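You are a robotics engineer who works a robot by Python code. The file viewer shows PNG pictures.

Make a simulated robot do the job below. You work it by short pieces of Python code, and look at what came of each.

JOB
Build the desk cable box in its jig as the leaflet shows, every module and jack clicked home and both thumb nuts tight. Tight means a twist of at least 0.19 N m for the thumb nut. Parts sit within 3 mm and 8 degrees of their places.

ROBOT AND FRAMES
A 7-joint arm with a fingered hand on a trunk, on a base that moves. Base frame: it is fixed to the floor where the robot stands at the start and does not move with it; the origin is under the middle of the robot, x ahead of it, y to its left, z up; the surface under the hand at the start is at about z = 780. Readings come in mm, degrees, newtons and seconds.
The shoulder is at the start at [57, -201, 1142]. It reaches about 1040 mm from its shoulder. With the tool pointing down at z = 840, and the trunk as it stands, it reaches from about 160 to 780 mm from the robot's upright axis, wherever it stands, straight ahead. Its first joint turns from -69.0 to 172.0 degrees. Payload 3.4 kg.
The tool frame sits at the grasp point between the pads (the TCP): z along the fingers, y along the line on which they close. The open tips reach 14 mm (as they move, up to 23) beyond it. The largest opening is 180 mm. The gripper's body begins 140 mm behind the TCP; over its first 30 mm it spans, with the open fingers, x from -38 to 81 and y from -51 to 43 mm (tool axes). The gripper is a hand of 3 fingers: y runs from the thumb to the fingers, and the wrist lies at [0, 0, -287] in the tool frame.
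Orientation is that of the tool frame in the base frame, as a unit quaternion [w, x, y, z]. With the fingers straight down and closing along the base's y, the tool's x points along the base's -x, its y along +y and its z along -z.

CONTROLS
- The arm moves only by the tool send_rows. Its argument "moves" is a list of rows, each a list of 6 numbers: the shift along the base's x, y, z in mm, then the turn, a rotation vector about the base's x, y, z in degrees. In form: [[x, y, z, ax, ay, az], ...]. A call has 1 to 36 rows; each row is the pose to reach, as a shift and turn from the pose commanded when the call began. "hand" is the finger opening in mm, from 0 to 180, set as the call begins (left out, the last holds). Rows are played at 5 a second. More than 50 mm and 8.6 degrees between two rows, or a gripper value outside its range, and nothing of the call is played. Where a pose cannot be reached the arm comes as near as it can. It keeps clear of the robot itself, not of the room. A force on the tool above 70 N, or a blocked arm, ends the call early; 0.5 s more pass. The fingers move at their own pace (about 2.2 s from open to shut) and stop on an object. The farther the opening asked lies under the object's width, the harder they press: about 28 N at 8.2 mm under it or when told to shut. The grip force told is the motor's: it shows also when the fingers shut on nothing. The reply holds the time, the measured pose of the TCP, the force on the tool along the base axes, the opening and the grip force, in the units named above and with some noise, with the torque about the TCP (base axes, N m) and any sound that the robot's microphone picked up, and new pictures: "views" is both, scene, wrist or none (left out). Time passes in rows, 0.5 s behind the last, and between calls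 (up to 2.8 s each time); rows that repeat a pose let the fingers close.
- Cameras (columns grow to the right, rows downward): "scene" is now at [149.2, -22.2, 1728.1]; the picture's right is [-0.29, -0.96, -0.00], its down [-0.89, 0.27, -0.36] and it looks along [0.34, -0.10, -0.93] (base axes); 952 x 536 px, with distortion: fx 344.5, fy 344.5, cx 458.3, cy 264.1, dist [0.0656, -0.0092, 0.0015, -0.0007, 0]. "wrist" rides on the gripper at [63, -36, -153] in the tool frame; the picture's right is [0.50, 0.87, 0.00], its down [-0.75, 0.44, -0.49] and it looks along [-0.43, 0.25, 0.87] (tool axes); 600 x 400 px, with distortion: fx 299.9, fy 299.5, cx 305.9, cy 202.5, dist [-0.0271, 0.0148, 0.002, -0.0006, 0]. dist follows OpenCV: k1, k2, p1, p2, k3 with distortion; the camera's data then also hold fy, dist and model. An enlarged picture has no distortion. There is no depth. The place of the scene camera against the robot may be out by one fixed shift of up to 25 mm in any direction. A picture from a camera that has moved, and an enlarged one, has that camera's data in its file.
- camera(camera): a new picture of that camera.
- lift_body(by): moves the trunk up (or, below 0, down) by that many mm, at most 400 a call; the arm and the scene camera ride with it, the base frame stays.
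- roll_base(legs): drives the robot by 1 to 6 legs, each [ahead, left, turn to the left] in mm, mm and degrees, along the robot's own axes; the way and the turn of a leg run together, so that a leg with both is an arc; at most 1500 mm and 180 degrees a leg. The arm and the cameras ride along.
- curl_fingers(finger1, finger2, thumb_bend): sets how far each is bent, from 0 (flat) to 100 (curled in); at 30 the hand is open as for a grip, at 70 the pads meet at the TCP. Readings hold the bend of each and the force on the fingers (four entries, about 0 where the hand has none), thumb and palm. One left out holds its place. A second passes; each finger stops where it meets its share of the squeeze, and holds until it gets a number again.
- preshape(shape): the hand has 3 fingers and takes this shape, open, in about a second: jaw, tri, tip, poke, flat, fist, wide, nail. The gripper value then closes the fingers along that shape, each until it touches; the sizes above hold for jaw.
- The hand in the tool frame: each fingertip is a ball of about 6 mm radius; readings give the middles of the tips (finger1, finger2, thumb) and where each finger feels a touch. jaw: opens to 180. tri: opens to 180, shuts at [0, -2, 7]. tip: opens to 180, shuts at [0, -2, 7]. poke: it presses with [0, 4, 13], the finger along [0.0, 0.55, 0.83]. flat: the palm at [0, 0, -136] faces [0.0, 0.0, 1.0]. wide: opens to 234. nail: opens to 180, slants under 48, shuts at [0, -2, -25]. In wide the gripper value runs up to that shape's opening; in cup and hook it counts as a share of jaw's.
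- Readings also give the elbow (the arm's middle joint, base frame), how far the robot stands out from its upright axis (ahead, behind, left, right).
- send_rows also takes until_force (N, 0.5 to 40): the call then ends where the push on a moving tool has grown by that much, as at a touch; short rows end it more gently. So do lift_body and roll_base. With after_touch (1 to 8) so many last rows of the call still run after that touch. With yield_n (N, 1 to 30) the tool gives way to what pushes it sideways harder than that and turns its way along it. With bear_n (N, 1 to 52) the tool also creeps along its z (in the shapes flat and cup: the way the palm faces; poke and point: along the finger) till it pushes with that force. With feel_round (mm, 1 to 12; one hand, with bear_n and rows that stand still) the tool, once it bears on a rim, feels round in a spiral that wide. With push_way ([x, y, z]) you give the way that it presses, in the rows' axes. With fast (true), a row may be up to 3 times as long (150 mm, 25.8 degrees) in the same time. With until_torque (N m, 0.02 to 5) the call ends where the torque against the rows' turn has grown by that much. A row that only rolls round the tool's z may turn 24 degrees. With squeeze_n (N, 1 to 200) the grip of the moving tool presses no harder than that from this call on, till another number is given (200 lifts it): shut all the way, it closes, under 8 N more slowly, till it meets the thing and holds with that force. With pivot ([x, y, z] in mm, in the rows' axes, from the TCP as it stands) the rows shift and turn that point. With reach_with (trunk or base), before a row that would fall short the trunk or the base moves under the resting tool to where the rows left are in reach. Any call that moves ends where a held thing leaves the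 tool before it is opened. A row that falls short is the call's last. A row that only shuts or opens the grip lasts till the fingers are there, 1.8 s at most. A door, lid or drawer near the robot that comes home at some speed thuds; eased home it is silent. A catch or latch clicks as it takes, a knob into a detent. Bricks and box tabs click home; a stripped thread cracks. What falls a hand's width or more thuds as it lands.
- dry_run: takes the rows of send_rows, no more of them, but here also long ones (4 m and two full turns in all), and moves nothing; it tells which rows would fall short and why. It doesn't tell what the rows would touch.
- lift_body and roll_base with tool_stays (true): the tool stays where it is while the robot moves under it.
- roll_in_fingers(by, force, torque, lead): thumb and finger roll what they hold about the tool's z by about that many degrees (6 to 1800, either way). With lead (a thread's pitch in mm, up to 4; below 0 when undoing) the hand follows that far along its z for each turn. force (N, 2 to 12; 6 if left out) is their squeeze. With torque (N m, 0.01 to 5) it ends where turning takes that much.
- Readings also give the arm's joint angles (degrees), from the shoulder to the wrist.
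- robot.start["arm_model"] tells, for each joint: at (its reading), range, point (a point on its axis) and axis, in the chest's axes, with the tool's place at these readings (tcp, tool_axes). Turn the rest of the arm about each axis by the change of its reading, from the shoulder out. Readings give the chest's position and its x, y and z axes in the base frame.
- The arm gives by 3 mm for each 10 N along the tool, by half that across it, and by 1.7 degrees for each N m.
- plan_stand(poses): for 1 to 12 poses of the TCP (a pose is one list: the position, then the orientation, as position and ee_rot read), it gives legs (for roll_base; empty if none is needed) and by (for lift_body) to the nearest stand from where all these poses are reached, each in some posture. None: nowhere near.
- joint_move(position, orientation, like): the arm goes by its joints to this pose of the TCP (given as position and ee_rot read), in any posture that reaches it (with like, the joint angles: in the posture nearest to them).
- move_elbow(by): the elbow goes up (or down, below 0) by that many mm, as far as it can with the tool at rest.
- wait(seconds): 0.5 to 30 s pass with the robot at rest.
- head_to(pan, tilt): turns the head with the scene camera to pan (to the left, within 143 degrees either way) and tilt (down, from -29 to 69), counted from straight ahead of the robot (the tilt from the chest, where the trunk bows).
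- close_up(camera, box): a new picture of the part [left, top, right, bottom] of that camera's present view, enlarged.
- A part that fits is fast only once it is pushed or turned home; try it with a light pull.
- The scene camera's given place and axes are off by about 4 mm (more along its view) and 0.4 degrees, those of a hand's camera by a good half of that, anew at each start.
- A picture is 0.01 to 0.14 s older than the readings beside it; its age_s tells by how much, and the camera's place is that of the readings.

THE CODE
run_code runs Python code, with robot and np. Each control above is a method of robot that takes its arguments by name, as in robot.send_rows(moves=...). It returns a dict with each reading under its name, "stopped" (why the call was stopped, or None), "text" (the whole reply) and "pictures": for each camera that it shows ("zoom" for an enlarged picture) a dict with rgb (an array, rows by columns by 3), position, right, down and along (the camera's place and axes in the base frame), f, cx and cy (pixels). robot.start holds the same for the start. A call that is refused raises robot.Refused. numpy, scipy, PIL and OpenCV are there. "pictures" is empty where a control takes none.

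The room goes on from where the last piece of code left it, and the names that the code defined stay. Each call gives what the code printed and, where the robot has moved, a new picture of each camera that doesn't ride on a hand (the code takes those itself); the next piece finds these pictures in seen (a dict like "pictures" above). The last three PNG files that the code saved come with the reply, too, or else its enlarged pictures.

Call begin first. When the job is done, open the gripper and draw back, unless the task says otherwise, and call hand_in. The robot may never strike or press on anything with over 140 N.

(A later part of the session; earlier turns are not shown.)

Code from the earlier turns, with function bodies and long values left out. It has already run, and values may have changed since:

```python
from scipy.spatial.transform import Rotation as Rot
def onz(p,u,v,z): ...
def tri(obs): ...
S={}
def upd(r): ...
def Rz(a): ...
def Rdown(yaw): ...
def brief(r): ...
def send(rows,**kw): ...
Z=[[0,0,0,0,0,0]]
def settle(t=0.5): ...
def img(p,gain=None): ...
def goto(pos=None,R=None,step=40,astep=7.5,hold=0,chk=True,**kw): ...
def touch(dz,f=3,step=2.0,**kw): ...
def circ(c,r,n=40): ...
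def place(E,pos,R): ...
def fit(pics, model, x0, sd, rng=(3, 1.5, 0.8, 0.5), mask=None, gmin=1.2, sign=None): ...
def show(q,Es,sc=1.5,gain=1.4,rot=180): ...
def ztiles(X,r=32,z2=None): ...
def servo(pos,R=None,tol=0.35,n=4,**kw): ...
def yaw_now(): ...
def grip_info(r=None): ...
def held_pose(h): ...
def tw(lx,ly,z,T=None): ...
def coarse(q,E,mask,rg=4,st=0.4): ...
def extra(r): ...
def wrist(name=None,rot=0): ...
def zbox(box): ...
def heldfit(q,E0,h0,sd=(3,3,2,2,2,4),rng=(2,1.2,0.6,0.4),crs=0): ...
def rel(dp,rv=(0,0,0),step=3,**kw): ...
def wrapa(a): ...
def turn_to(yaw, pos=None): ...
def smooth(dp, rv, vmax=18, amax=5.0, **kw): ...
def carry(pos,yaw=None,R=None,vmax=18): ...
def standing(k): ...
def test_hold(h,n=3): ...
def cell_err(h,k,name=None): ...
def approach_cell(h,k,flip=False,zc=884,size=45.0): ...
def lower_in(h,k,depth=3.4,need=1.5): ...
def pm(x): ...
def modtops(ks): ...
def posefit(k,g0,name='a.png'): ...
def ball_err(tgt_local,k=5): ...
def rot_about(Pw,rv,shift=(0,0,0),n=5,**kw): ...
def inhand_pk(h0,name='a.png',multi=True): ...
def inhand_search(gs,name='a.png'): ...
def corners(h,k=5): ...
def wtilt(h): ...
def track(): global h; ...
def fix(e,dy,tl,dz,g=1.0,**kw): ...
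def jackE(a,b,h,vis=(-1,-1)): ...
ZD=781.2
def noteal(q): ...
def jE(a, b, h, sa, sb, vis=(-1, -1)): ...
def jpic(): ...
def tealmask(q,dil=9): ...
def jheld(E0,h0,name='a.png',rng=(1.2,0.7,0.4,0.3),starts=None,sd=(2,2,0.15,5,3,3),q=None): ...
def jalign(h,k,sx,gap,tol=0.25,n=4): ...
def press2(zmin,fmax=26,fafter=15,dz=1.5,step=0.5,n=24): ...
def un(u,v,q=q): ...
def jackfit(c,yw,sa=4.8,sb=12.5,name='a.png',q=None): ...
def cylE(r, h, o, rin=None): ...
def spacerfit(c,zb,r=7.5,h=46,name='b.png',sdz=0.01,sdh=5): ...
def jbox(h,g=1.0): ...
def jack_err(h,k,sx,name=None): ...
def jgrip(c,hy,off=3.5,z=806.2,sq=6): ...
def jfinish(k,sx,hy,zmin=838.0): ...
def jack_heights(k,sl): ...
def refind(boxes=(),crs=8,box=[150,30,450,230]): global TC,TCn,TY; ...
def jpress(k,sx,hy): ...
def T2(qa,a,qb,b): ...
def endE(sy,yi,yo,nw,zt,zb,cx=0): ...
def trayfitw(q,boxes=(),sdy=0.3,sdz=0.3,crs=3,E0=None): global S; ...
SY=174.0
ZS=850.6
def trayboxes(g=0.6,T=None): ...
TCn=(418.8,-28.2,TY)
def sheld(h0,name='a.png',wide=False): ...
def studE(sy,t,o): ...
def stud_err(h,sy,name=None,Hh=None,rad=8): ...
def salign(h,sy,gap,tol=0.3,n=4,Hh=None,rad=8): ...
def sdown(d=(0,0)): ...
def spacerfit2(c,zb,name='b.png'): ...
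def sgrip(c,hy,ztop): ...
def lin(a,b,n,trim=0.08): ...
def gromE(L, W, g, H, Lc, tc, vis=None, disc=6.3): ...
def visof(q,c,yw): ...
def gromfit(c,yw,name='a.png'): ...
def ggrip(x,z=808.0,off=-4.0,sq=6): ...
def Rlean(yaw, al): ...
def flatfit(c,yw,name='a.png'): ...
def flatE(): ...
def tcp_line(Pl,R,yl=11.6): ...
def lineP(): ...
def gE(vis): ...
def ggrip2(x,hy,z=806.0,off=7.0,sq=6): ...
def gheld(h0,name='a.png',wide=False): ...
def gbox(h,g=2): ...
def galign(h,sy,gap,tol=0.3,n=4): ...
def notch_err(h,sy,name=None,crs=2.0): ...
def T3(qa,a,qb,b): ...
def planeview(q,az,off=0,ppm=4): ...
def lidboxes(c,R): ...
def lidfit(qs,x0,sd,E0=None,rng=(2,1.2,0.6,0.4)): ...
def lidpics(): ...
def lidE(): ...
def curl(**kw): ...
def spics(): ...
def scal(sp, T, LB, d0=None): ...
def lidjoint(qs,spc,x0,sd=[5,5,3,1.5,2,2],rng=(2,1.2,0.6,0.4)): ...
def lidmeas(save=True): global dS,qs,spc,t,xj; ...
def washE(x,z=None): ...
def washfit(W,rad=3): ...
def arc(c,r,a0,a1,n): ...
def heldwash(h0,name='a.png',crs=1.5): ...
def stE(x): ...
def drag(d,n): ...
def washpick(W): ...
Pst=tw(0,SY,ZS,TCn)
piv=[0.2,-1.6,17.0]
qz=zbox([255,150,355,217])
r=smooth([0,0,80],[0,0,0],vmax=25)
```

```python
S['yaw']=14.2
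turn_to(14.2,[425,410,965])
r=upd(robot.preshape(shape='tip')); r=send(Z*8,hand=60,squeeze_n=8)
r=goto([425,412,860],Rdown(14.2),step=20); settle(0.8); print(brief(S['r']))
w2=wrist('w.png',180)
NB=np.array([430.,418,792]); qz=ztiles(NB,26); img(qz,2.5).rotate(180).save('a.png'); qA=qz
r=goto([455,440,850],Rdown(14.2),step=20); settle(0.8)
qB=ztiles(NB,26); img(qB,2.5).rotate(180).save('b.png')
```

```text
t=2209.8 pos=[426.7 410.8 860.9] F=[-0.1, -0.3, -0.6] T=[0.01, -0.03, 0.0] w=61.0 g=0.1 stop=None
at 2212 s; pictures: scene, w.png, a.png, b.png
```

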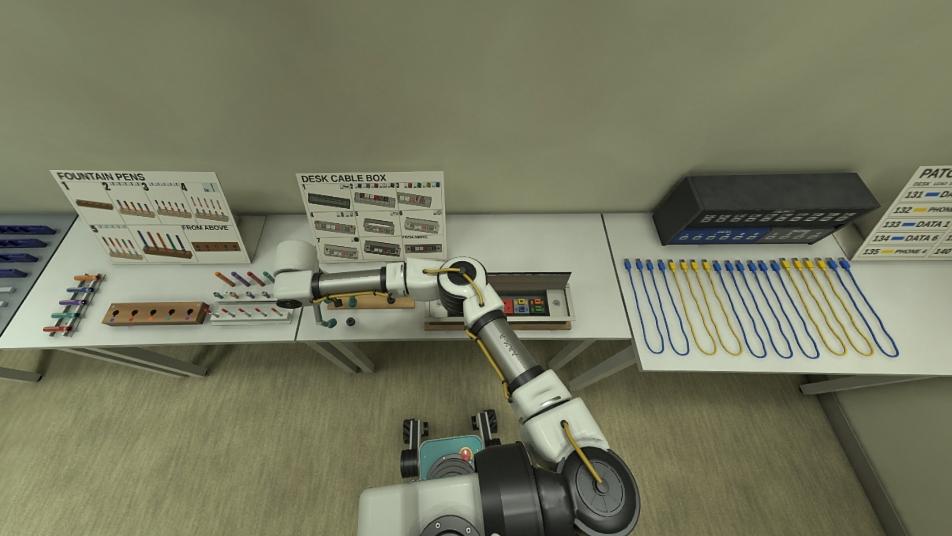

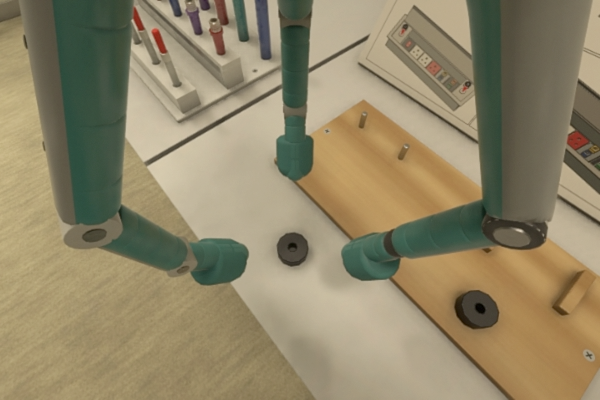

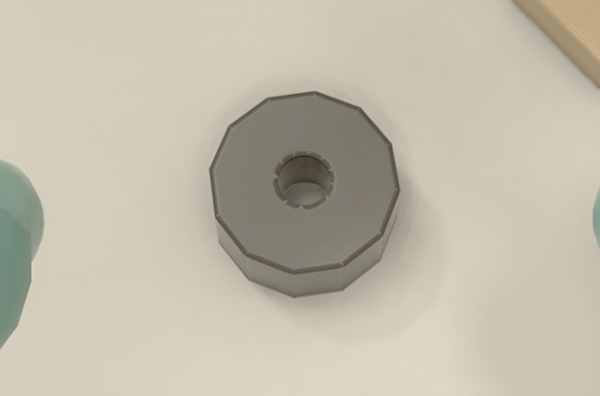

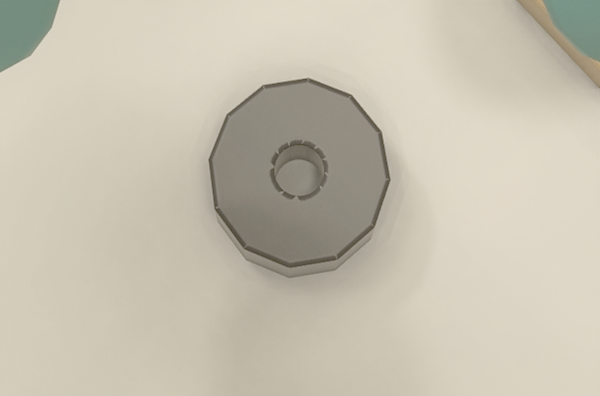

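```python
X,res=tri([(qA,*un(305,181,qA)),(qB,*un(299,171,qB))]); print(X,res)
v1=onz(qA,*un(314,91,qA),X[2]); print(v1-X,np.linalg.norm(v1-X),np.degrees(np.arctan2(*(v1-X)[1::-1]))%30)
def poly(c,R,ph,ks=range(12),n=5):
    E=[]
    for k in ks:
        a,b=np.radians(ph+30*k),np.radians(ph+30*k+30)
        E.append(lin([c[0]+R*np.cos(a),c[1]+R*np.sin(a),c[2]],[c[0]+R*np.cos(b),c[1]+R*np.sin(b),c[2]],n,0.15))
    return np.concatenate(E)
def nutE(x,camaz=224):
    ks=[k for k in range(12) if abs(wrapa(x0n[4]+30*k+15-camaz))<60]
    return np.concatenate([poly(x[:3],x[3],x[4]),poly((x[0],x[1],ZD),x[3],x[4],ks),circ(x[:3],x[5],24)])
x0n=np.array([*X,np.linalg.norm(v1-X),np.degrees(np.arctan2(*(v1-X)[1::-1]))%30,3.4])
xn,inf=fit([qA,qB],nutE,x0n,[1,1,1,0.5,3,0.3],(0.8,0.5,0.4),gmin=0.8); print(xn,inf)
show(qA,[nutE(xn)],1.5,2.5).save('a.png')
```

```text
[432.34 419.55 786.66] [0.25 0.25]
[10.16  7.89  0.  ] 12.865119769339154 7.832138982667779
[431.93 419.23 788.53  12.77   7.58   3.61] {'n': 138, 'inl': 127, 'med': 0.087}
at 2212 s; pictures: a.png
```

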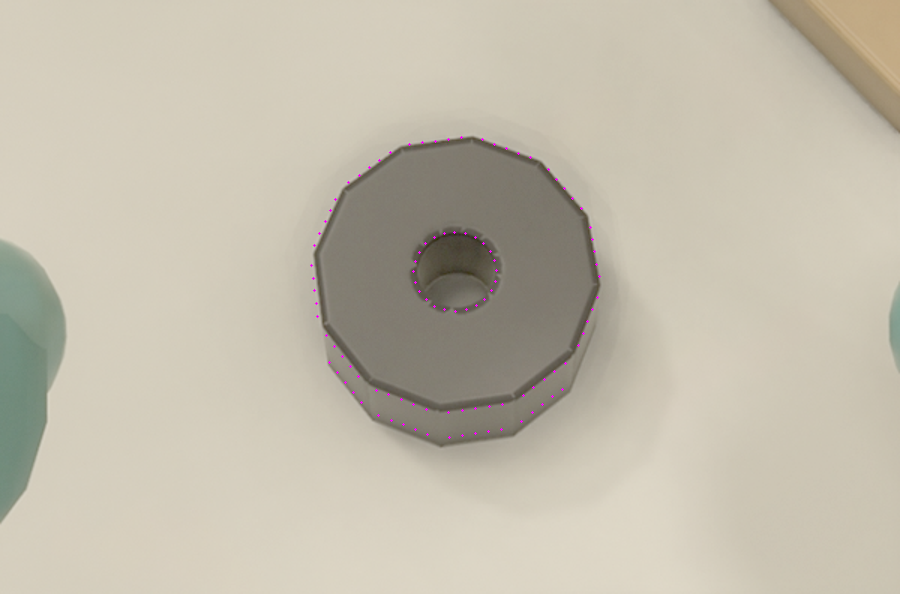

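```python
for q_,u,v in ((qA,305,181),(qB,299,171)):
    X=onz(q_,*un(u,v,q_),792.); x0n=np.array([*X,12.5,7.6,3.5])
    xn,inf=fit([q_],nutE,x0n,[1,1,2,0.5,3,0.3],(0.8,0.5,0.4),gmin=0.8); print(xn,inf)
    if q_ is qA: show(qA,[nutE(xn)],1.5,2.5).save('a.png'); xA=xn
```

```text
[431.28 418.37 791.53  12.5    7.66   3.87] {'n': 101, 'inl': 100, 'med': 0.024}
[431.51 419.21 792.11  12.4    7.63   3.89] {'n': 102, 'inl': 102, 'med': 0.013}
at 2212 s; pictures: a.png
```

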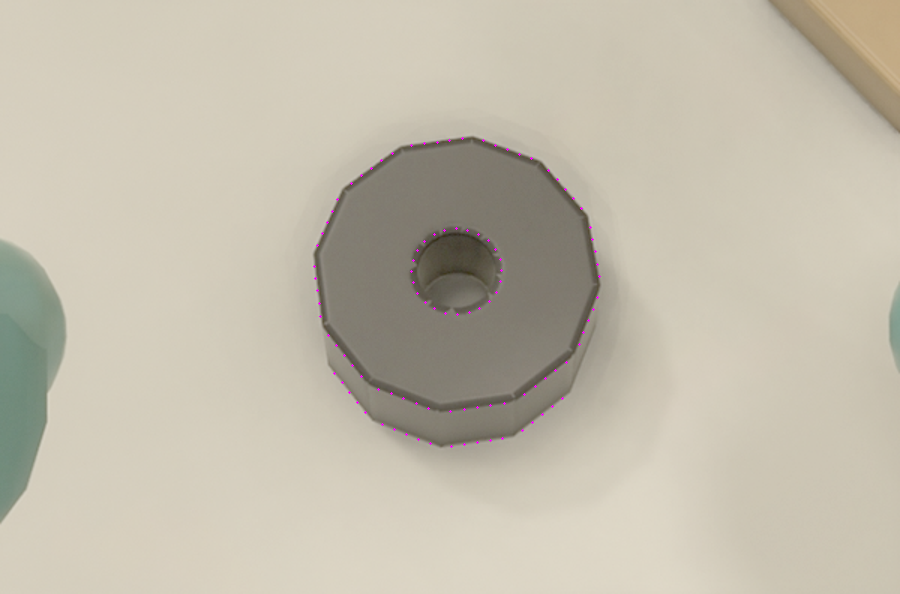

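```python
NH=10.3
def nutfit(N,ph,zb,name=None,rad=3):
    q=tealmask(ztiles(N,20)); camaz=yaw_now()+210
    def m(x):
        ks=[k for k in range(12) if abs(wrapa(ph+30*k+15-camaz))<60]
        return np.concatenate([poly((x[0],x[1],x[2]),12.45,x[3]),poly((x[0],x[1],x[2]-NH),12.45,x[3],ks),circ((x[0],x[1],x[2]),3.87,24)])
    x0=np.array([N[0],N[1],zb+NH,ph],float); x0[:2]+=coarse(q,m(x0),lambda q,X:np.ones(len(X),bool),rad,0.4)
    x,inf=fit(q,m,x0,[2,2,0.1,10],(1.0,0.6,0.4),gmin=0.8); print('nut',x,inf,'rel TCP',x[:2]-S['bp'][:2],S['bp'][2])
    if name: show(q,[m(x)],1.3,2.2).save(name)
    return x
def nutpick(N,ph,zb,yaw):
    turn_to(yaw,[N[0],N[1],zb+45]); r=send(Z*3,hand=36)
    r=goto([N[0],N[1],zb+28],Rdown(yaw),step=6,until_force=3); settle(0.6)
    for i in range(4):
        x=nutfit(N,ph,zb,'a.png'); N=x[:3]; e=N[:2]-S['bp'][:2]
        if np.linalg.norm(e)<0.6: break
        rel([e[0],e[1],0]); settle(0.6)
    r=touch(-16,2,1.0); settle(0.5); print(brief(S['r']),S['r']['finger forces'])
    r=rel([0,0,1.2],step=0.6); settle(0.6); x=nutfit(N,ph,zb); e=x[:2]-S['bp'][:2]
    if np.linalg.norm(e)>0.8: rel([e[0],e[1],0]); settle(0.6); x=nutfit(N,ph,zb)
    r=send(Z*8,hand=0,squeeze_n=8); print(brief(r)); print(grip_info(r),r['finger forces'])
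    r=rel([0,0,8],step=2); settle(0.8); print(brief(S['r'])); print(grip_info(),S['r']['finger forces'])
    return x
xN=nutpick(np.array([431.4,418.8,791.5]),7.6,ZD,22.6)
qz=zbox([245,130,365,210]); img(qz,2).rotate(180).save('b.png')
```

```text
nut [430.9  419.43 791.53   7.65] {'n': 90, 'inl': 90, 'med': 0.024} rel TCP [-0.36  0.5 ] 808.1792914919389
nut [430.88 419.48 791.53   7.51] {'n': 85, 'inl': 85, 'med': 0.023} rel TCP [-0.48  0.54] 808.2801498469921
nut [431.49 419.54 792.68   7.61] {'n': 91, 'inl': 91, 'med': 0.026} rel TCP [ 0.46 -0.46] 809.2547821912715
nut [430.99 418.79 791.54   7.62] {'n': 83, 'inl': 83, 'med': 0.024} rel TCP [0.04 0.67] 808.4820289128161
  ! stopped in row 16: the force on the tool changed by as much as was asked; the commanded pose now lies on the row's line, as far along as the tool got
t=2224.9 pos=[431.2 420.7 794.4] F=[0.9, 0.5, -0.2] T=[-0.03, -0.03, -0.03] w=36.5 g=0.1 stop=None [0.1, 0.0, 0.0, 0.0, 0.1, 0.0]
nut [431.44 419.94 791.53   7.63] {'n': 96, 'inl': 94, 'med': 0.033} rel TCP [ 0.43 -0.34] 794.4617731291314
t=2228.7 pos=[431.2 420.7 794.3] F=[-0.3, 0.3, -0.6] T=[0.02, 0.03, 0.0] w=20.0 g=8.3 stop=None
w=20.0 g=8.3 ff=[7.2, 7.2, 0.1, 0.0] tips=[[14.2, 9.8, 7.6], [-13.8, 8.0, 7.8], [-0.5, -15.2, 6.5]] touch=[[10.3, 7.4, 6.7], [-9.7, 6.3, 6.2], [-0.6, -11.4, 7.0]] F=[0.01, -0.01, 0.07] [7.2, 7.2, 0.1, 0.0, 7.1, 0.0]
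t=2230.9 pos=[432.  418.8 803.5] F=[-0.5, 0.5, 0.4] T=[0.0, 0.02, 0.01] w=20.5 g=8.7 stop=None
w=20.5 g=8.7 ff=[7.9, 8.0, 0.0, 0.1] tips=[[13.5, 9.5, 7.1], [-13.4, 7.1, 7.5], [-0.1, -15.1, 6.6]] touch=[[9.7, 7.6, 6.9], [-10.8, 6.2, 7.2], [0.4, -11.3, 7.1]] F=[0.06, 0.08, -0.32] [7.9, 8.0, 0.0, 0.1, 7.1, 0.1]
at 2231 s; pictures: scene, a.png, b.png
```

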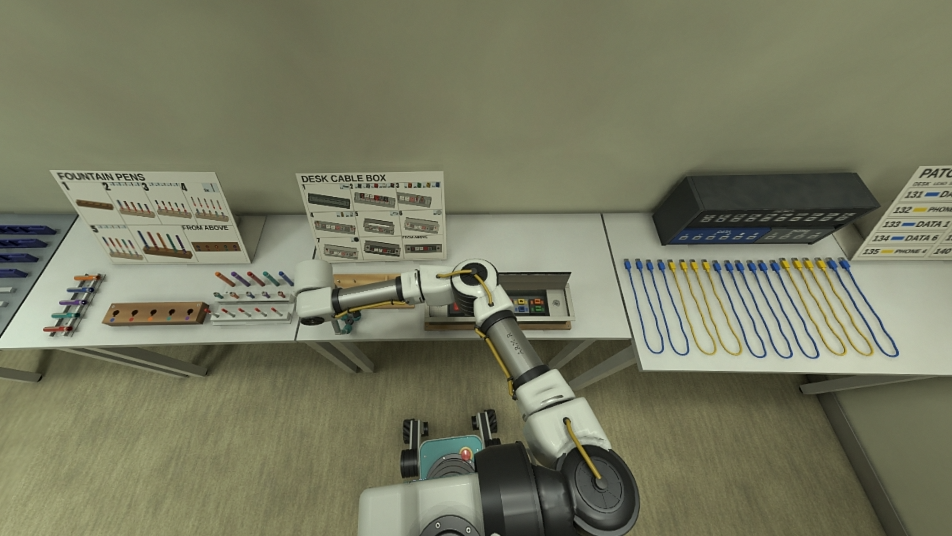

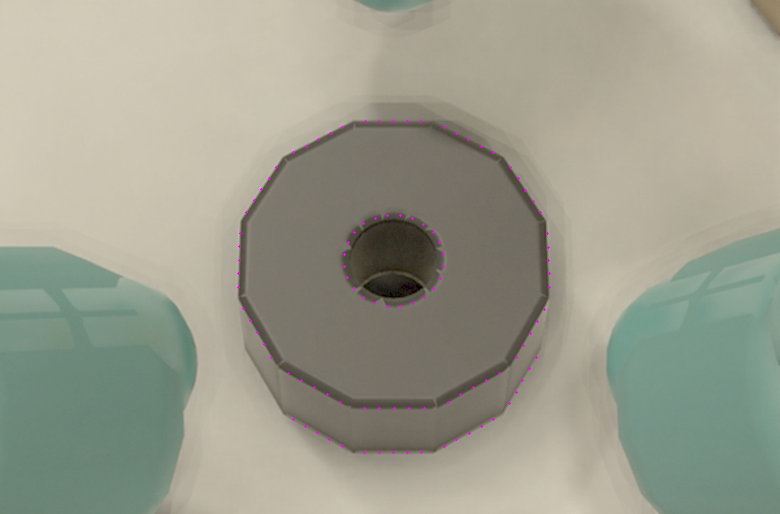

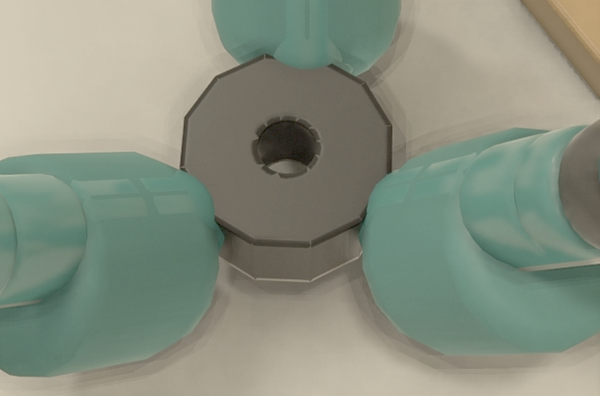

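```python
def nutEh(ph):
    ks=[k for k in range(12) if abs(wrapa(ph+30*k+15-210))<50]
    return np.concatenate([poly((0,0,0),12.45,ph,n=8),poly((0,0,-NH),12.45,ph,ks,n=8),circ((0,0,0),3.87,24),arc((0,0,-NH),3.5,5,55,8)])
def heldnut(h0,name='a.png',crs=2):
    qz=tealmask(zbox([250,135,360,208])); h0=np.array(h0,float); best=None
    for dph in (0,-8,8,15):
        hh=h0.copy(); hh[5]+=dph
        h,inf,E=heldfit(qz,nutEh(15.),hh,sd=(2,2,1,3,3,10),rng=(1.0,0.6,0.4,0.3),crs=crs)
        if best is None or inf['inl']>best[1]['inl']: best=(h,inf,E)
    h,inf,E=best; print('held',h,inf); show(qz,[E],1.5,2.2).save(name); return h
hN=heldnut([0,0,-2.8,0,0,0])
```

```text
held [-0.07  1.92 -2.7   0.18 -0.55 -2.75] {'n': 94, 'inl': 93, 'med': 0.011}
at 2231 s; pictures: a.png
```

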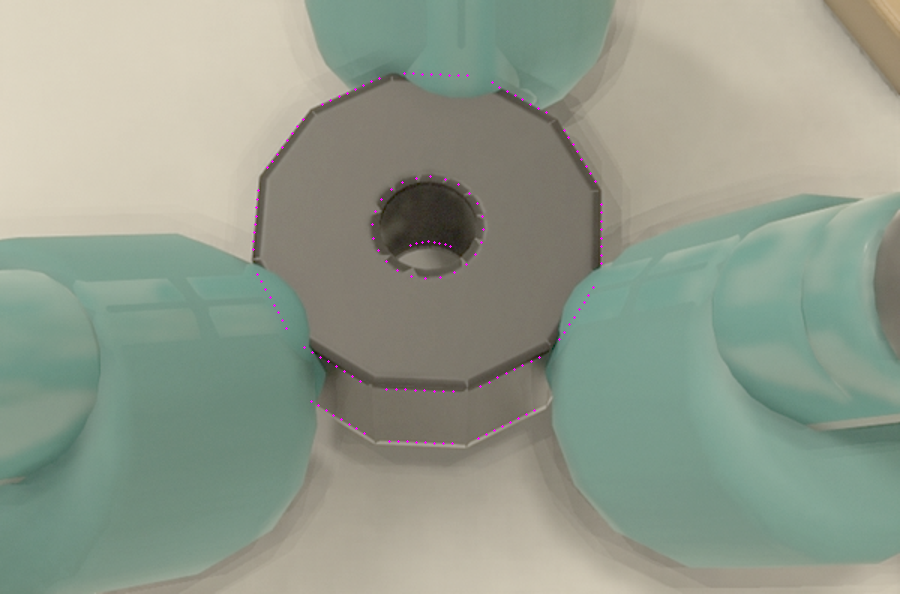

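```python
r=smooth([0,0,90],[0,0,0],vmax=14)
carry(tw(-10,SY,893,TCn),14.2,vmax=14); print(brief(S['r'])); print(grip_info())
Pst=tw(0,SY,ZS,TCn)
settle(0.6); hN=heldnut(hN,'b.png'); c,Rr=held_pose(hN)
r=smooth([Pst[0]-c[0],Pst[1]-c[1],ZS+NH+32-c[2]],[0,0,0],vmax=4,until_force=3); settle(0.8); print(brief(S['r'])); print(grip_info())
hN=heldnut(hN,'b.png'); c,Rr=held_pose(hN); print(c,Pst-c)
qz=zbox([250,100,360,173]); show(qz,[stE([*Pst,0,0])],1.5,1.6).save('a.png'); w2=wrist('w.png',180)
```

```text
t=2240.5 pos=[427.6 146.3 892.2] F=[-0.4, 0.5, -0.3] T=[0.0, 0.02, -0.01] w=20.6 g=5.5 stop=None
w=20.6 g=5.5 ff=[5.9, 6.1, 0.0, 0.1] tips=[[13.7, 8.6, 7.0], [-14.4, 7.5, 7.3], [-0.1, -15.1, 6.6]] touch=[[10.2, 8.0, 7.2], [-10.5, 5.4, 7.0], [0.8, -10.9, 7.1]] F=[-0.4, 0.5, -0.3]
held [-0.72  1.95 -2.92  0.74 -1.31  0.9 ] {'n': 99, 'inl': 99, 'med': 0.038}
t=2243.8 pos=[438.6 143.9 896.8] F=[0.3, -0.2, -1.1] T=[0.03, 0.0, 0.0] w=20.3 g=8.0 stop=None
w=20.3 g=8.0 ff=[7.4, 7.1, 0.1, 0.0] tips=[[14.9, 7.5, 7.4], [-12.2, 7.7, 7.4], [-0.1, -15.1, 6.6]] touch=[[11.2, 6.9, 7.1], [-9.6, 6.7, 6.9], [0.0, -10.8, 6.9]] F=[-0.07, 0.27, -0.15]
held [-0.67  1.87 -2.81  0.54 -1.19  1.07] {'n': 96, 'inl': 95, 'med': 0.036}
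[437.16 145.5  893.93] [ -0.87  -0.58 -43.33]
at 2244 s; pictures: scene, b.png, a.png, w.png
```

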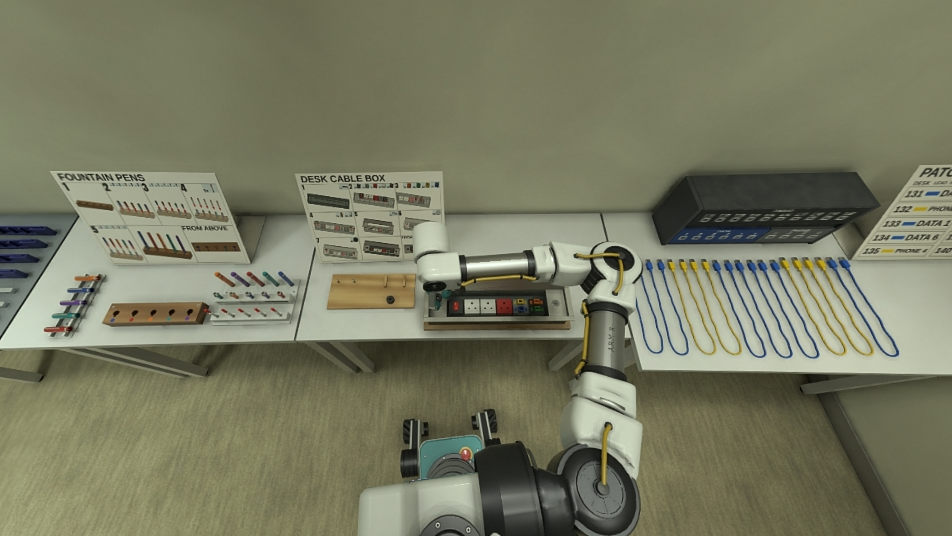

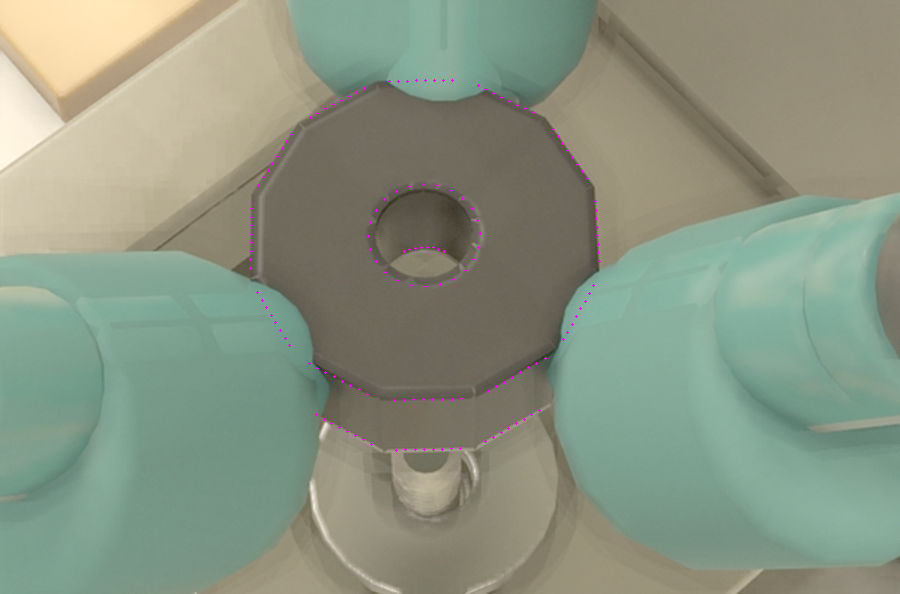

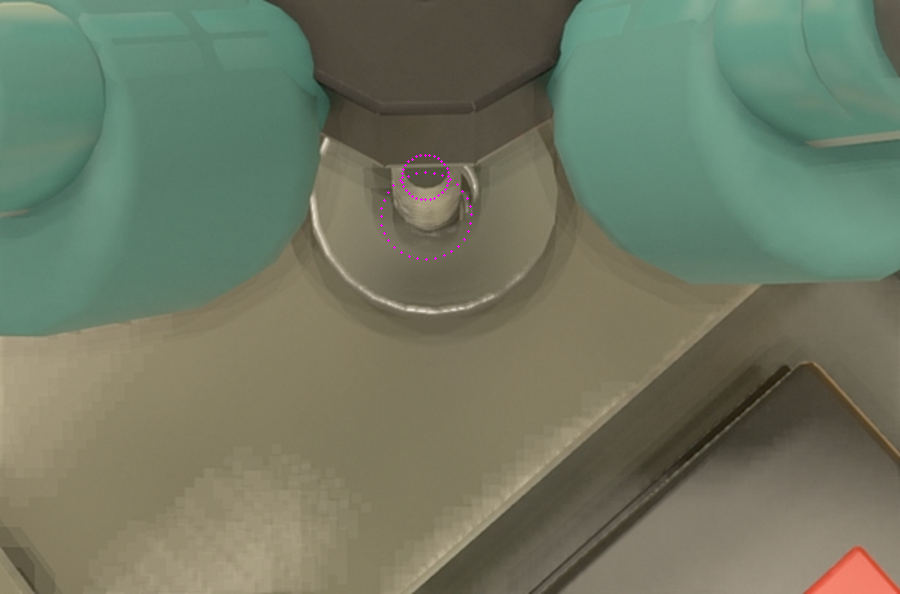

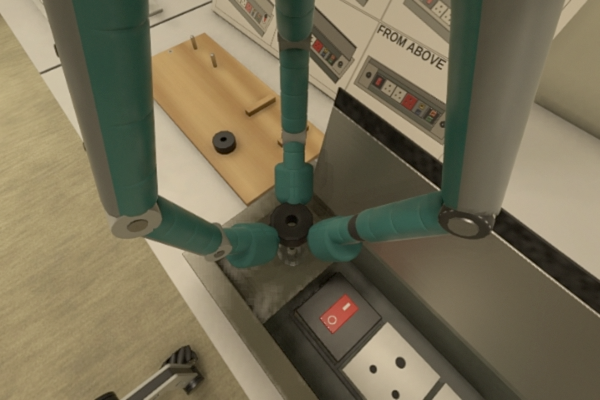

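```python
PL=Pst+np.array([0.3,0.3,0])
def nutalign(P,gap,n=4):
    global hN
    for i in range(n):
        c,Rr=held_pose(hN); b=c+Rr.apply([0,0,-NH]); e=P+[0,0,gap]-b; print('err',e)
        if np.linalg.norm(e[:2])<0.4 and abs(e[2])<1: break
        if np.linalg.norm(e)>6: smooth(e,[0,0,0],vmax=4,until_force=2.5)
        else: rel(e,step=1,until_force=2.5)
        settle(0.7); hN=heldnut(hN,'b.png')
nutalign(PL,2.5)
r=touch(-9,2,0.6); settle(0.7); print(brief(S['r'])); print(grip_info())
hN=heldnut(hN,'b.png'); c,Rr=held_pose(hN); print('nut top',c,'bottom vs stud top',c[2]-NH-ZS)
```

```text
err [ -0.74  -0.45 -30.54]
held [ 0.11  1.93 -4.33 -0.1   1.1  -1.32] {'n': 99, 'inl': 99, 'med': 0.066}
err [ 0.24 -0.39  2.29]
held [ 0.11  1.97 -4.47  0.27  1.47 -0.98] {'n': 105, 'inl': 104, 'med': 0.062}
err [-0.42  0.42 -1.52]
held [ 0.26  1.8  -4.7   0.67  1.32  0.33] {'n': 105, 'inl': 104, 'med': 0.057}
err [-0.29 -0.33  1.28]
held [ 0.23  2.01 -4.54  0.72  1.16  0.07] {'n': 107, 'inl': 106, 'med': 0.052}
  ! stopped in row 15: the force on the tool changed by as much as was asked; the commanded pose now lies on the row's line, as far along as the tool got
t=2256.3 pos=[436.  144.6 861.6] F=[0.2, 0.2, -2.5] T=[0.02, 0.01, 0.01] w=19.6 g=7.7 stop=None
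w=19.6 g=7.7 ff=[7.3, 7.1, 0.1, 0.0] tips=[[14.3, 8.2, 6.6], [-13.4, 8.1, 6.1], [-0.1, -15.1, 6.6]] touch=[[10.9, 7.5, 7.6], [-9.9, 7.5, 6.9], [0.4, -11.2, 6.6]] F=[0.66, -0.02, -1.37]
held [-0.02  2.17 -4.6  -0.53  0.73  0.82] {'n': 91, 'inl': 88, 'med': 0.047}
nut top [435.85 146.27 857.1 ] bottom vs stud top -3.7978632452269494
at 2256 s; pictures: scene, b.png
```

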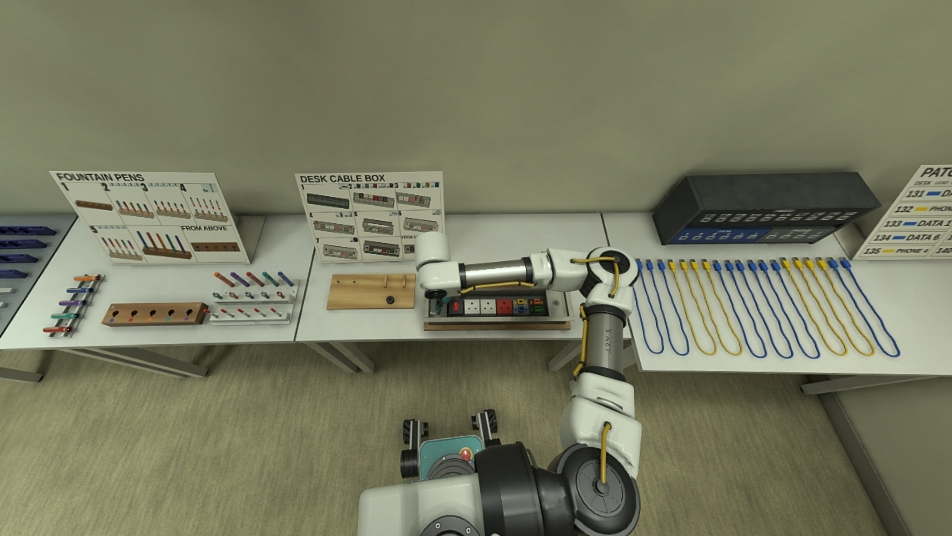

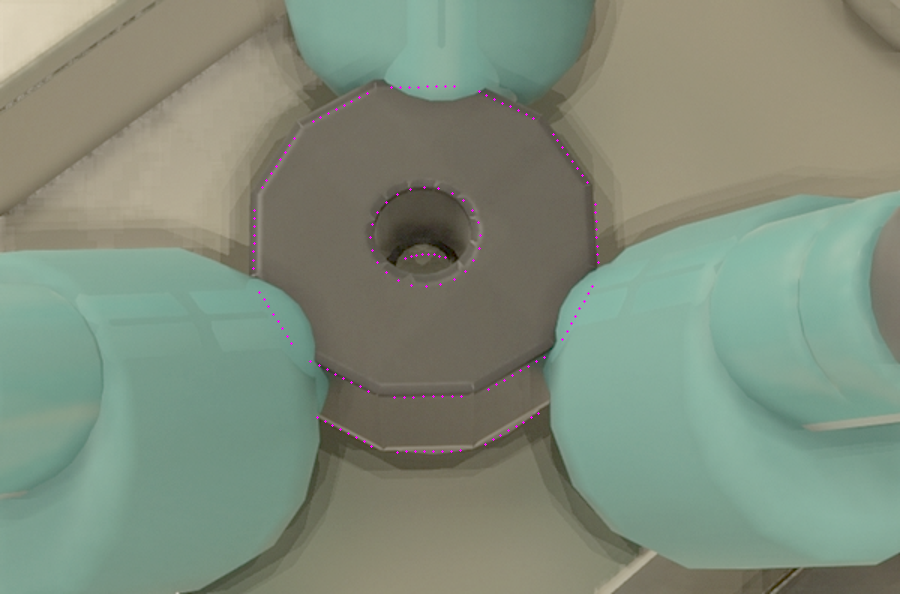

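```python
r=rel([0,0,-0.8],step=0.4); settle(0.5); print(brief(S['r']),S['r']['mean force'])
r=upd(robot.roll_in_fingers(by=120,force=5,torque=0.12,lead=1)); print(r['text'])
settle(0.6)
qz=zbox([250,135,360,208]); img(qz,2.2).rotate(180).save('a.png'); w2=wrist('w.png',180)
```

```text
t=2257.3 pos=[435.7 144.7 861.4] F=[1.9, -1.0, -1.0] T=[-0.03, -0.03, -0.01] w=19.6 g=8.0 stop=None [1.76, -0.7, -0.55]
time_s: 2270.1
position: [434.1, 145.1, 859.6]
ee_rot: [0.009, 0.052, 0.999, -0.001]
force: [-3.9, 0.7, 0.1]
mean force: [-1.84, 0.01, -0.09]
torque: [0.01, -0.14, 0.07]
gripper_width: 30.9
grasp_force: 0.0
shape: tip
bend: [64.0, 63.0, 63.0]
finger forces: [0.0, 3.6, 0.1, 0.0, 0.0, 0.0]
fingertips: [[18.4, 9.6, 7.6], [-17.6, 12.5, 7.7], [0.1, -21.4, 7.7]]
touch: [-, [-52.6, 25.2, -37.4], -]
joint angles: [83.6, 29.1, -89.5, 120.0, 79.2, -91.0, 6.5]
elbow: [332.0, -206.0, 1152.3]
trunk travel left (down, up): [-317.0, 226.0]
robot x, y, heading: [-49.5, 153.7, -0.3]
stands out: [553.0, 277.0, 259.0, 427.0]
chest position: [-30.6, 149.7, 1210.1]
chest axes: [[0.9981, -0.0041, -0.0613], [0.0042, 1.0, 0.003], [0.0613, -0.0032, 0.9981]]
head pan, tilt: [-6.0, 62.1]
fingers rolled: 18.0
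strokes: 2
stopped: the twist at the wrist rose to the torque asked for
at 2271 s; pictures: scene, a.png, w.png
```

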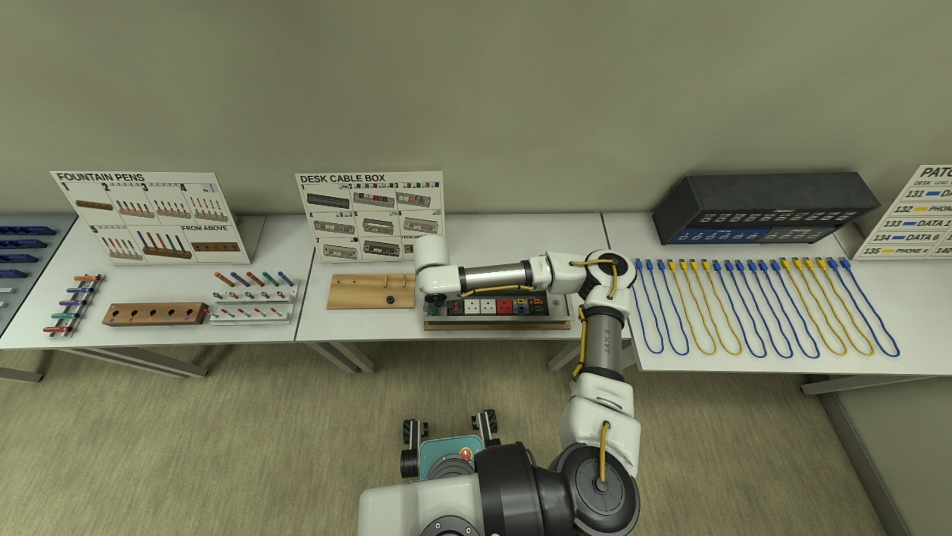

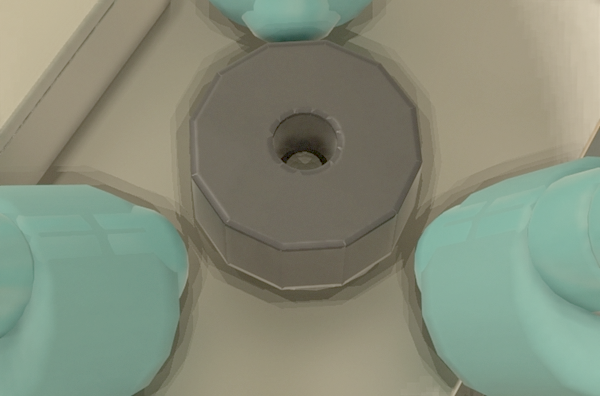

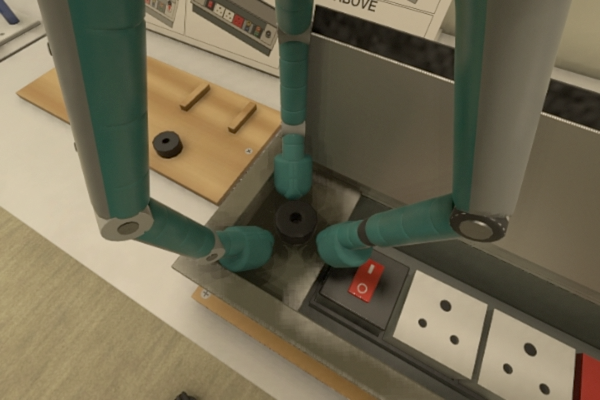

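```python
print(yaw_now())
r=goto([436.2,145.2,860.5],Rdown(12),astep=4,step=2); S['yaw']=12; r=send(Z*2,hand=27); settle(0.7); print(brief(S['r'])); print(grip_info(),S['r']['finger forces'])
def nutpose(N,ph=None,name='a.png',sdz=1.0):
    q=tealmask(zbox([250,135,360,208])); camaz=yaw_now()+210; best=None
    for p0 in ([ph] if ph is not None else (0,7.5,15,22.5)):
        ks=[k for k in range(12) if abs(wrapa(p0+30*k+15-camaz))<50]
        E0=np.concatenate([poly((0,0,0),12.45,p0,n=8),poly((0,0,-NH),12.45,p0,ks,n=8),circ((0,0,0),3.87,24)])
        m=lambda x: place(E0,x[:3],Rot.from_rotvec([x[3],x[4],0],degrees=True)*Rz(x[5]))
        x0=np.array([*N,0,0,0],float); x0[:2]+=coarse(q,m(x0),lambda q,X:np.ones(len(X),bool),2.4,0.4)
        x,inf=fit(q,m,x0,[1,1,sdz,2,2,10],(1.0,0.6,0.4,0.3),gmin=0.8)
        if best is None or inf['inl']>best[1]['inl']: best=(x,inf,m(x),p0)
    x,inf,E,p0=best; x[5]=(x[5]+p0)%30
    if name: show(q,[E],1.3,2.2).save(name)
    print('nut',x,inf,'rel TCP',x[:3]-S['bp']); return x
xn=nutpose([436.3,145.2,858.6])
for i in range(6):
    r=send([[0,0,0,0,0,4]],until_force=2); r=settle(0.5); print(round(yaw_now(),1),r['finger forces'],r.get('touch'),r['mean force'])
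    if max(r['finger forces'])>0.4: break
w2=wrist('w.png',180)
```

```text
-5.959896990616553
t=2274.0 pos=[438.7 143.8 861.8] F=[-0.7, 0.5, 0.6] T=[0.02, 0.03, -0.01] w=27.5 g=0.0 stop=None
w=27.5 g=0.0 ff=[0.0, 0.0, 0.0, 0.1] tips=[[17.3, 9.9, 7.0], [-17.0, 10.7, 7.0], [0.1, -19.8, 6.7]] touch=None F=[-0.06, -0.09, -0.01] [0.0, 0.0, 0.0, 0.1, 0.1, 0.0]
nut [437.89 145.4  854.7    0.47  -0.38  13.36] {'n': 127, 'inl': 123, 'med': 0.042} rel TCP [-0.63  1.58 -7.28]
15.7 [0.0, 0.0, 0.0, 0.0, 0.0, 0.0] None [0.21, -0.03, -0.02]
20.0 [0.0, 0.4, 0.0, 0.0, 0.0, 0.1] None [-0.07, -0.28, -0.1]
23.8 [0.1, 0.7, 0.0, 0.1, 0.1, 0.1] [None, [-26.3, 17.9, 2.9], None] [-0.14, -0.65, 0.46]
at 2278 s; pictures: scene, a.png, w.png
```

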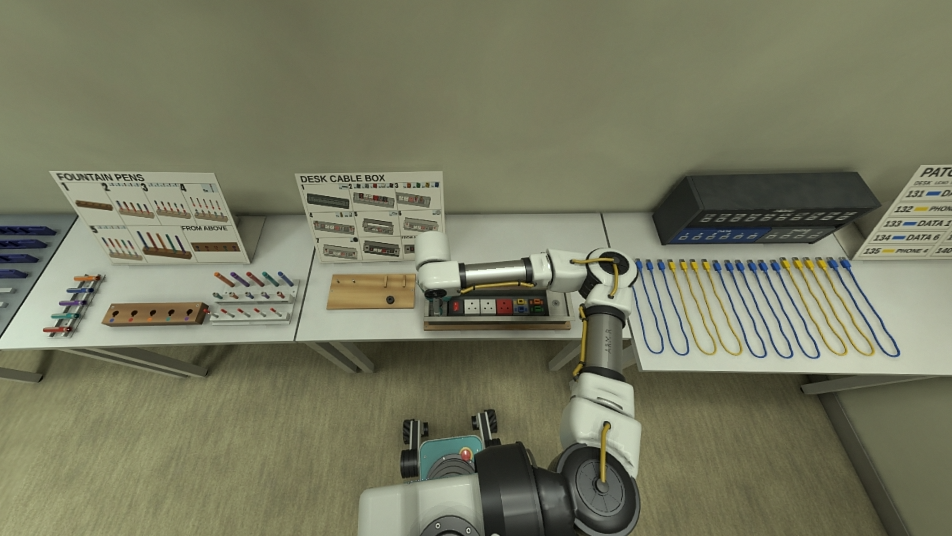

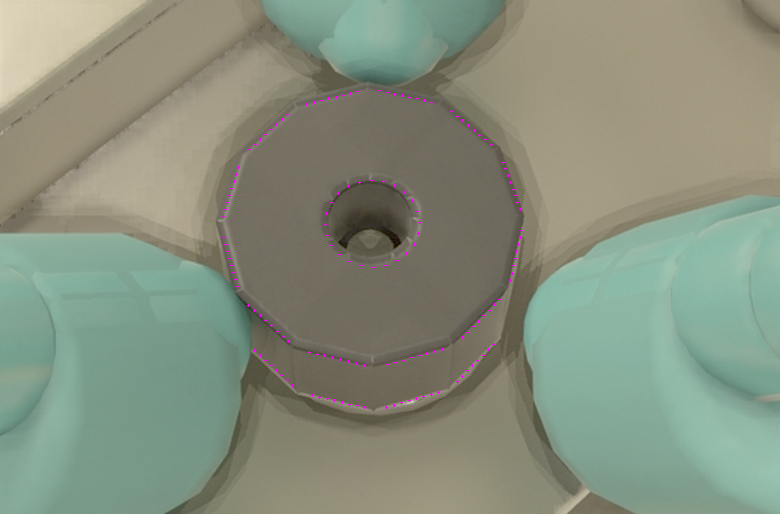

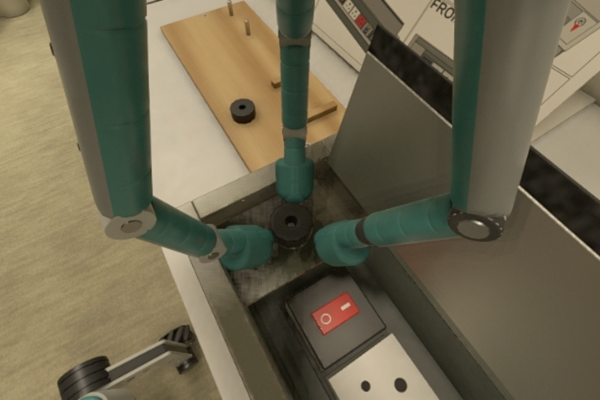

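```python
YH,YL=21.,-1.
r=goto([PL[0],PL[1],862.5],Rdown(10),astep=4,step=2); r=send(Z*2,hand=26)
r=servo([PL[0],PL[1],862.5],Rdown(10),tol=0.5); print(brief(r))
def hole_zoom(name):
    q=zbox([275,150,335,190]); 
    if name: img(q,2.6).rotate(180).save(name)
    return q
q0=hole_zoom('b.png')
r=send([[0,0,0,0,0,YH-10]]); print(yaw_now(),r['finger forces'])
def stroke(dz=0,tq=0.12,sq=6,verbose=True,op=26):
    d=YH-YL
    r=send(Z+[[0,0,dz/3,0,0,-d/3],[0,0,2*dz/3,0,0,-2*d/3],[0,0,dz,0,0,-d]],hand=0,squeeze_n=sq,until_torque=tq); ya=yaw_now()
    if verbose: print('turn',r['time_s'],round(ya,1),r['position'],'F',r['force'],'Tz',r['torque'][2],'ff',r['finger forces'][:2],r['finger forces'][4],'w',r['gripper_width'],r['stopped'] and r['stopped'][:60], [t_ for t_ in (r.get('touch') or []) if t_ and np.hypot(t_[0],t_[1])>15])
    if r['stopped']: return r
    r2=send(Z+[[0,0,0,0,0,d/2],[0,0,0,0,0,d]],hand=op)
    if verbose and max(r2['finger forces'])>0.5: print('   back',round(yaw_now(),1),r2['finger forces'],r2.get('touch'))
    return r
for i in range(8):
    r=stroke()
    if r['stopped']: break
settle(0.6); q1=hole_zoom('a.png')
```

```text
t=2284.4 pos=[437.9 145.5 861.9] F=[-0.1, 0.1, 0.0] T=[-0.03, 0.01, 0.0] w=27.3 g=0.0 stop=None
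21.20413730607139 [0.1, 0.1, 0.0, 0.1, 0.1, 0.0]
turn 2287.0 -0.8 [436.9, 144.5, 862.1] F [1.4, -1.6, -0.2] Tz 0.03 ff [4.9, 5.1] 5.9 w 21.8 None []
turn 2289.8 -0.6 [435.3, 144.2, 861.8] F [-0.4, 1.8, -0.6] Tz 0.03 ff [4.2, 4.0] 2.0 w 23.1 None []
turn 2292.5 -0.6 [436.1, 143.6, 861.8] F [-0.3, 0.7, 0.4] Tz 0.04 ff [4.0, 3.5] 3.2 w 23.2 None []
   back 21.2 [0.6, 0.0, 0.0, 0.0, 0.5, 0.1] [[11.1, 6.0, 7.3], None, [-1.3, -13.0, 6.5]]
turn 2295.1 -0.7 [436.0, 146.5, 860.3] F [0.1, 0.2, 0.4] Tz 0.01 ff [3.0, 3.6] 2.9 w 23.7 None []
   back 21.1 [0.0, 0.7, 0.1, 0.0, 0.6, 0.0] [None, [-10.1, 6.9, 7.0], [-0.3, -13.4, 6.9]]
turn 2297.8 -0.7 [435.3, 145.5, 861.0] F [-0.3, -0.1, 0.2] Tz 0.02 ff [4.1, 3.7] 2.7 w 22.7 None []
turn 2300.5 -1.0 [437.4, 145.0, 861.8] F [1.7, 1.6, 0.3] Tz 0.03 ff [4.7, 5.4] 5.0 w 22.4 None []
   back 21.0 [0.2, 0.0, 0.0, 0.0, 0.6, 0.0] [None, None, [-1.2, -12.1, 6.8]]
turn 2303.3 -0.8 [435.9, 146.7, 862.7] F [-0.2, -0.1, -0.4] Tz 0.0 ff [3.8, 3.4] 3.0 w 21.5 None []
turn 2306.8 -0.9 [436.7, 144.8, 861.9] F [1.2, -1.3, -0.2] Tz 0.0 ff [4.5, 3.9] 4.9 w 21.6 None []
at 2309 s; pictures: scene, b.png, a.png
```

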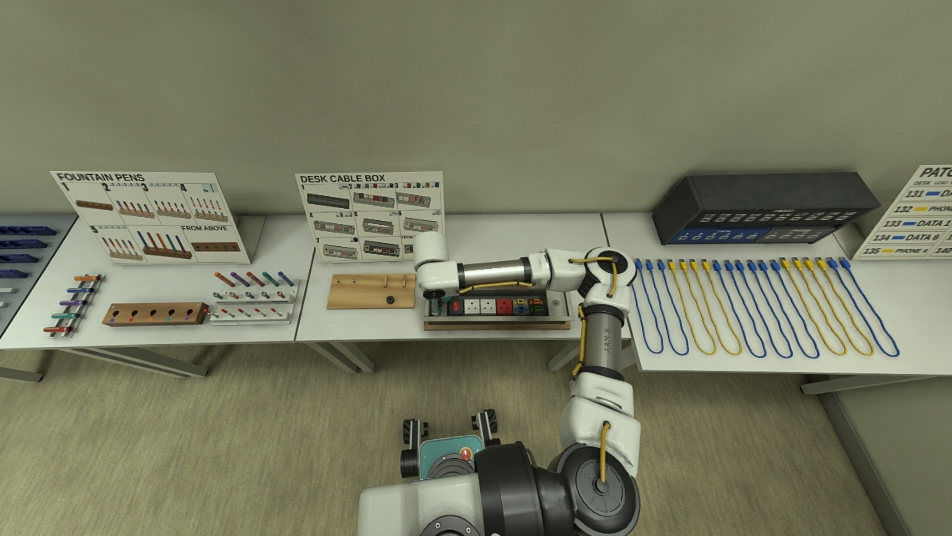

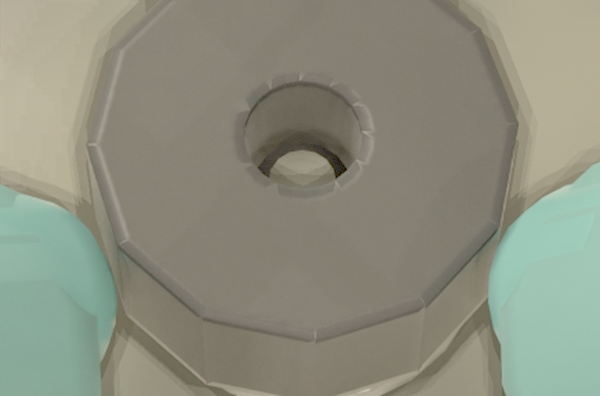

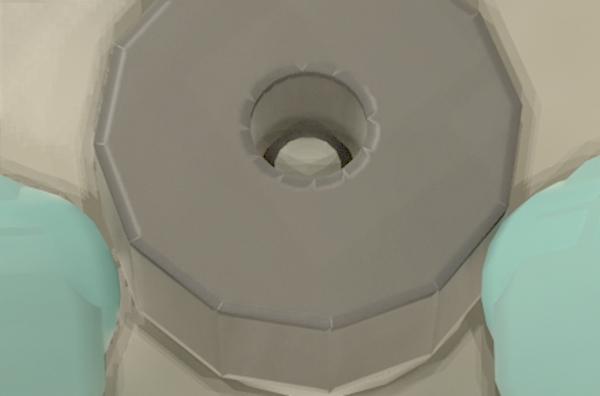

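```python
import time; t0=time.time()
for i in range(16):
    r=stroke(dz=-0.04,op=28.5)
    if r['stopped']: break
settle(0.6); q1=hole_zoom('a.png'); print(time.time()-t0)
```

```text
turn 2310.7 -0.8 [435.8, 145.6, 861.9] F [0.4, 0.5, 0.7] Tz 0.03 ff [5.8, 5.3] 5.2 w 21.5 None []
   back 21.1 [0.0, 0.7, 0.0, 0.0, 0.0, 0.0] [None, [-24.2, 17.7, 7.1], None]
turn 2314.2 -0.9 [436.0, 144.8, 860.9] F [0.5, -0.9, -0.8] Tz 0.04 ff [5.7, 5.7] 6.0 w 20.8 None []
   back 20.9 [0.0, 0.8, 0.0, 0.0, 0.0, 0.1] [None, [-23.8, 17.8, 6.0], None]
turn 2317.6 -0.7 [436.1, 145.3, 861.1] F [0.0, 1.8, -0.6] Tz -0.01 ff [3.9, 4.3] 3.4 w 21.3 None []
   back 21.1 [0.0, 0.8, 0.0, 0.0, 0.0, 0.0] [None, [-25.7, 18.1, 5.1], None]
turn 2321.5 -0.7 [436.1, 145.1, 860.5] F [-0.6, 0.4, -0.2] Tz 0.04 ff [5.2, 5.6] 4.3 w 21.0 None []
   back 21.1 [0.1, 1.2, 0.0, 0.0, 0.0, 0.1] [None, [-25.1, 18.3, 7.1], None]
turn 2325.0 -0.9 [436.6, 145.0, 863.2] F [1.5, -1.4, 1.4] Tz -0.03 ff [5.0, 4.6] 6.3 w 18.6 None []
turn 2328.7 -0.9 [436.3, 144.3, 862.1] F [-0.6, -0.8, 0.2] Tz 0.0 ff [6.0, 5.2] 6.3 w 19.7 None []
   back 21.0 [0.0, 1.0, 0.0, 0.1, 0.0, 0.0] [None, [-24.3, 18.0, 7.3], None]
turn 2332.4 -0.7 [436.8, 145.9, 862.1] F [-0.2, -0.9, 0.6] Tz -0.03 ff [4.2, 3.6] 4.7 w 21.1 None []
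   back 21.2 [0.1, 0.9, 0.1, 0.0, 0.0, 0.1] [None, [-24.0, 16.8, 7.3], None]
turn 2336.1 -0.7 [437.3, 145.4, 862.2] F [1.4, 0.4, 0.0] Tz -0.01 ff [4.5, 4.3] 4.5 w 20.3 None []
turn 2339.6 -1.0 [437.0, 145.6, 861.4] F [0.3, -1.8, 0.7] Tz 0.04 ff [3.9, 4.0] 4.1 w 21.0 None []
   back 21.1 [0.0, 0.7, 0.0, 0.0, 0.0, 0.0] [None, [-24.5, 18.5, 7.5], None]
turn 2343.0 -0.7 [437.1, 145.2, 862.3] F [1.3, -0.4, 0.0] Tz 0.02 ff [3.8, 4.1] 5.3 w 19.3 None []
   back 21.0 [0.0, 0.8, 0.0, 0.0, 0.0, 0.0] [None, [-23.9, 19.0, 6.8], None]
turn 2346.7 -0.6 [436.3, 145.1, 862.2] F [-1.5, -1.1, 0.8] Tz -0.01 ff [4.4, 3.9] 4.2 w 18.8 None []
   back 21.0 [0.0, 0.9, 0.1, 0.1, 0.0, 0.1] [None, [-24.8, 18.3, 7.0], None]
turn 2350.2 -1.0 [437.2, 145.5, 862.7] F [2.5, -1.4, -0.7] Tz 0.01 ff [5.8, 6.1] 7.1 w 20.7 None []
turn 2353.9 -0.9 [436.1, 145.9, 861.6] F [0.5, 0.0, 0.3] Tz 0.01 ff [5.1, 4.9] 5.5 w 21.6 None []
   back 21.1 [0.0, 1.0, 0.1, 0.0, 0.0, 0.0] [None, [-25.0, 16.8, 6.2], None]
turn 2357.2 -0.9 [435.9, 146.0, 861.1] F [-0.1, -0.3, 0.0] Tz 0.01 ff [3.2, 3.3] 3.7 w 23.0 None []
turn 2360.4 -0.7 [436.4, 146.3, 862.2] F [-0.5, 0.3, 0.3] Tz 0.01 ff [3.2, 3.5] 3.9 w 22.6 None []
   back 21.2 [0.0, 1.1, 0.1, 0.1, 0.0, 0.1] [None, [-24.7, 16.9, 6.8], None]
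turn 2363.7 -0.7 [435.7, 145.0, 862.2] F [1.3, -0.6, 0.6] Tz 0.01 ff [2.9, 4.0] 4.1 w 22.2 None []
   back 21.2 [0.1, 0.8, 0.0, 0.0, 0.1, 0.1] [None, [-25.2, 17.4, 7.5], None]
193.96003198623657
at 2366 s; pictures: scene, a.png
```

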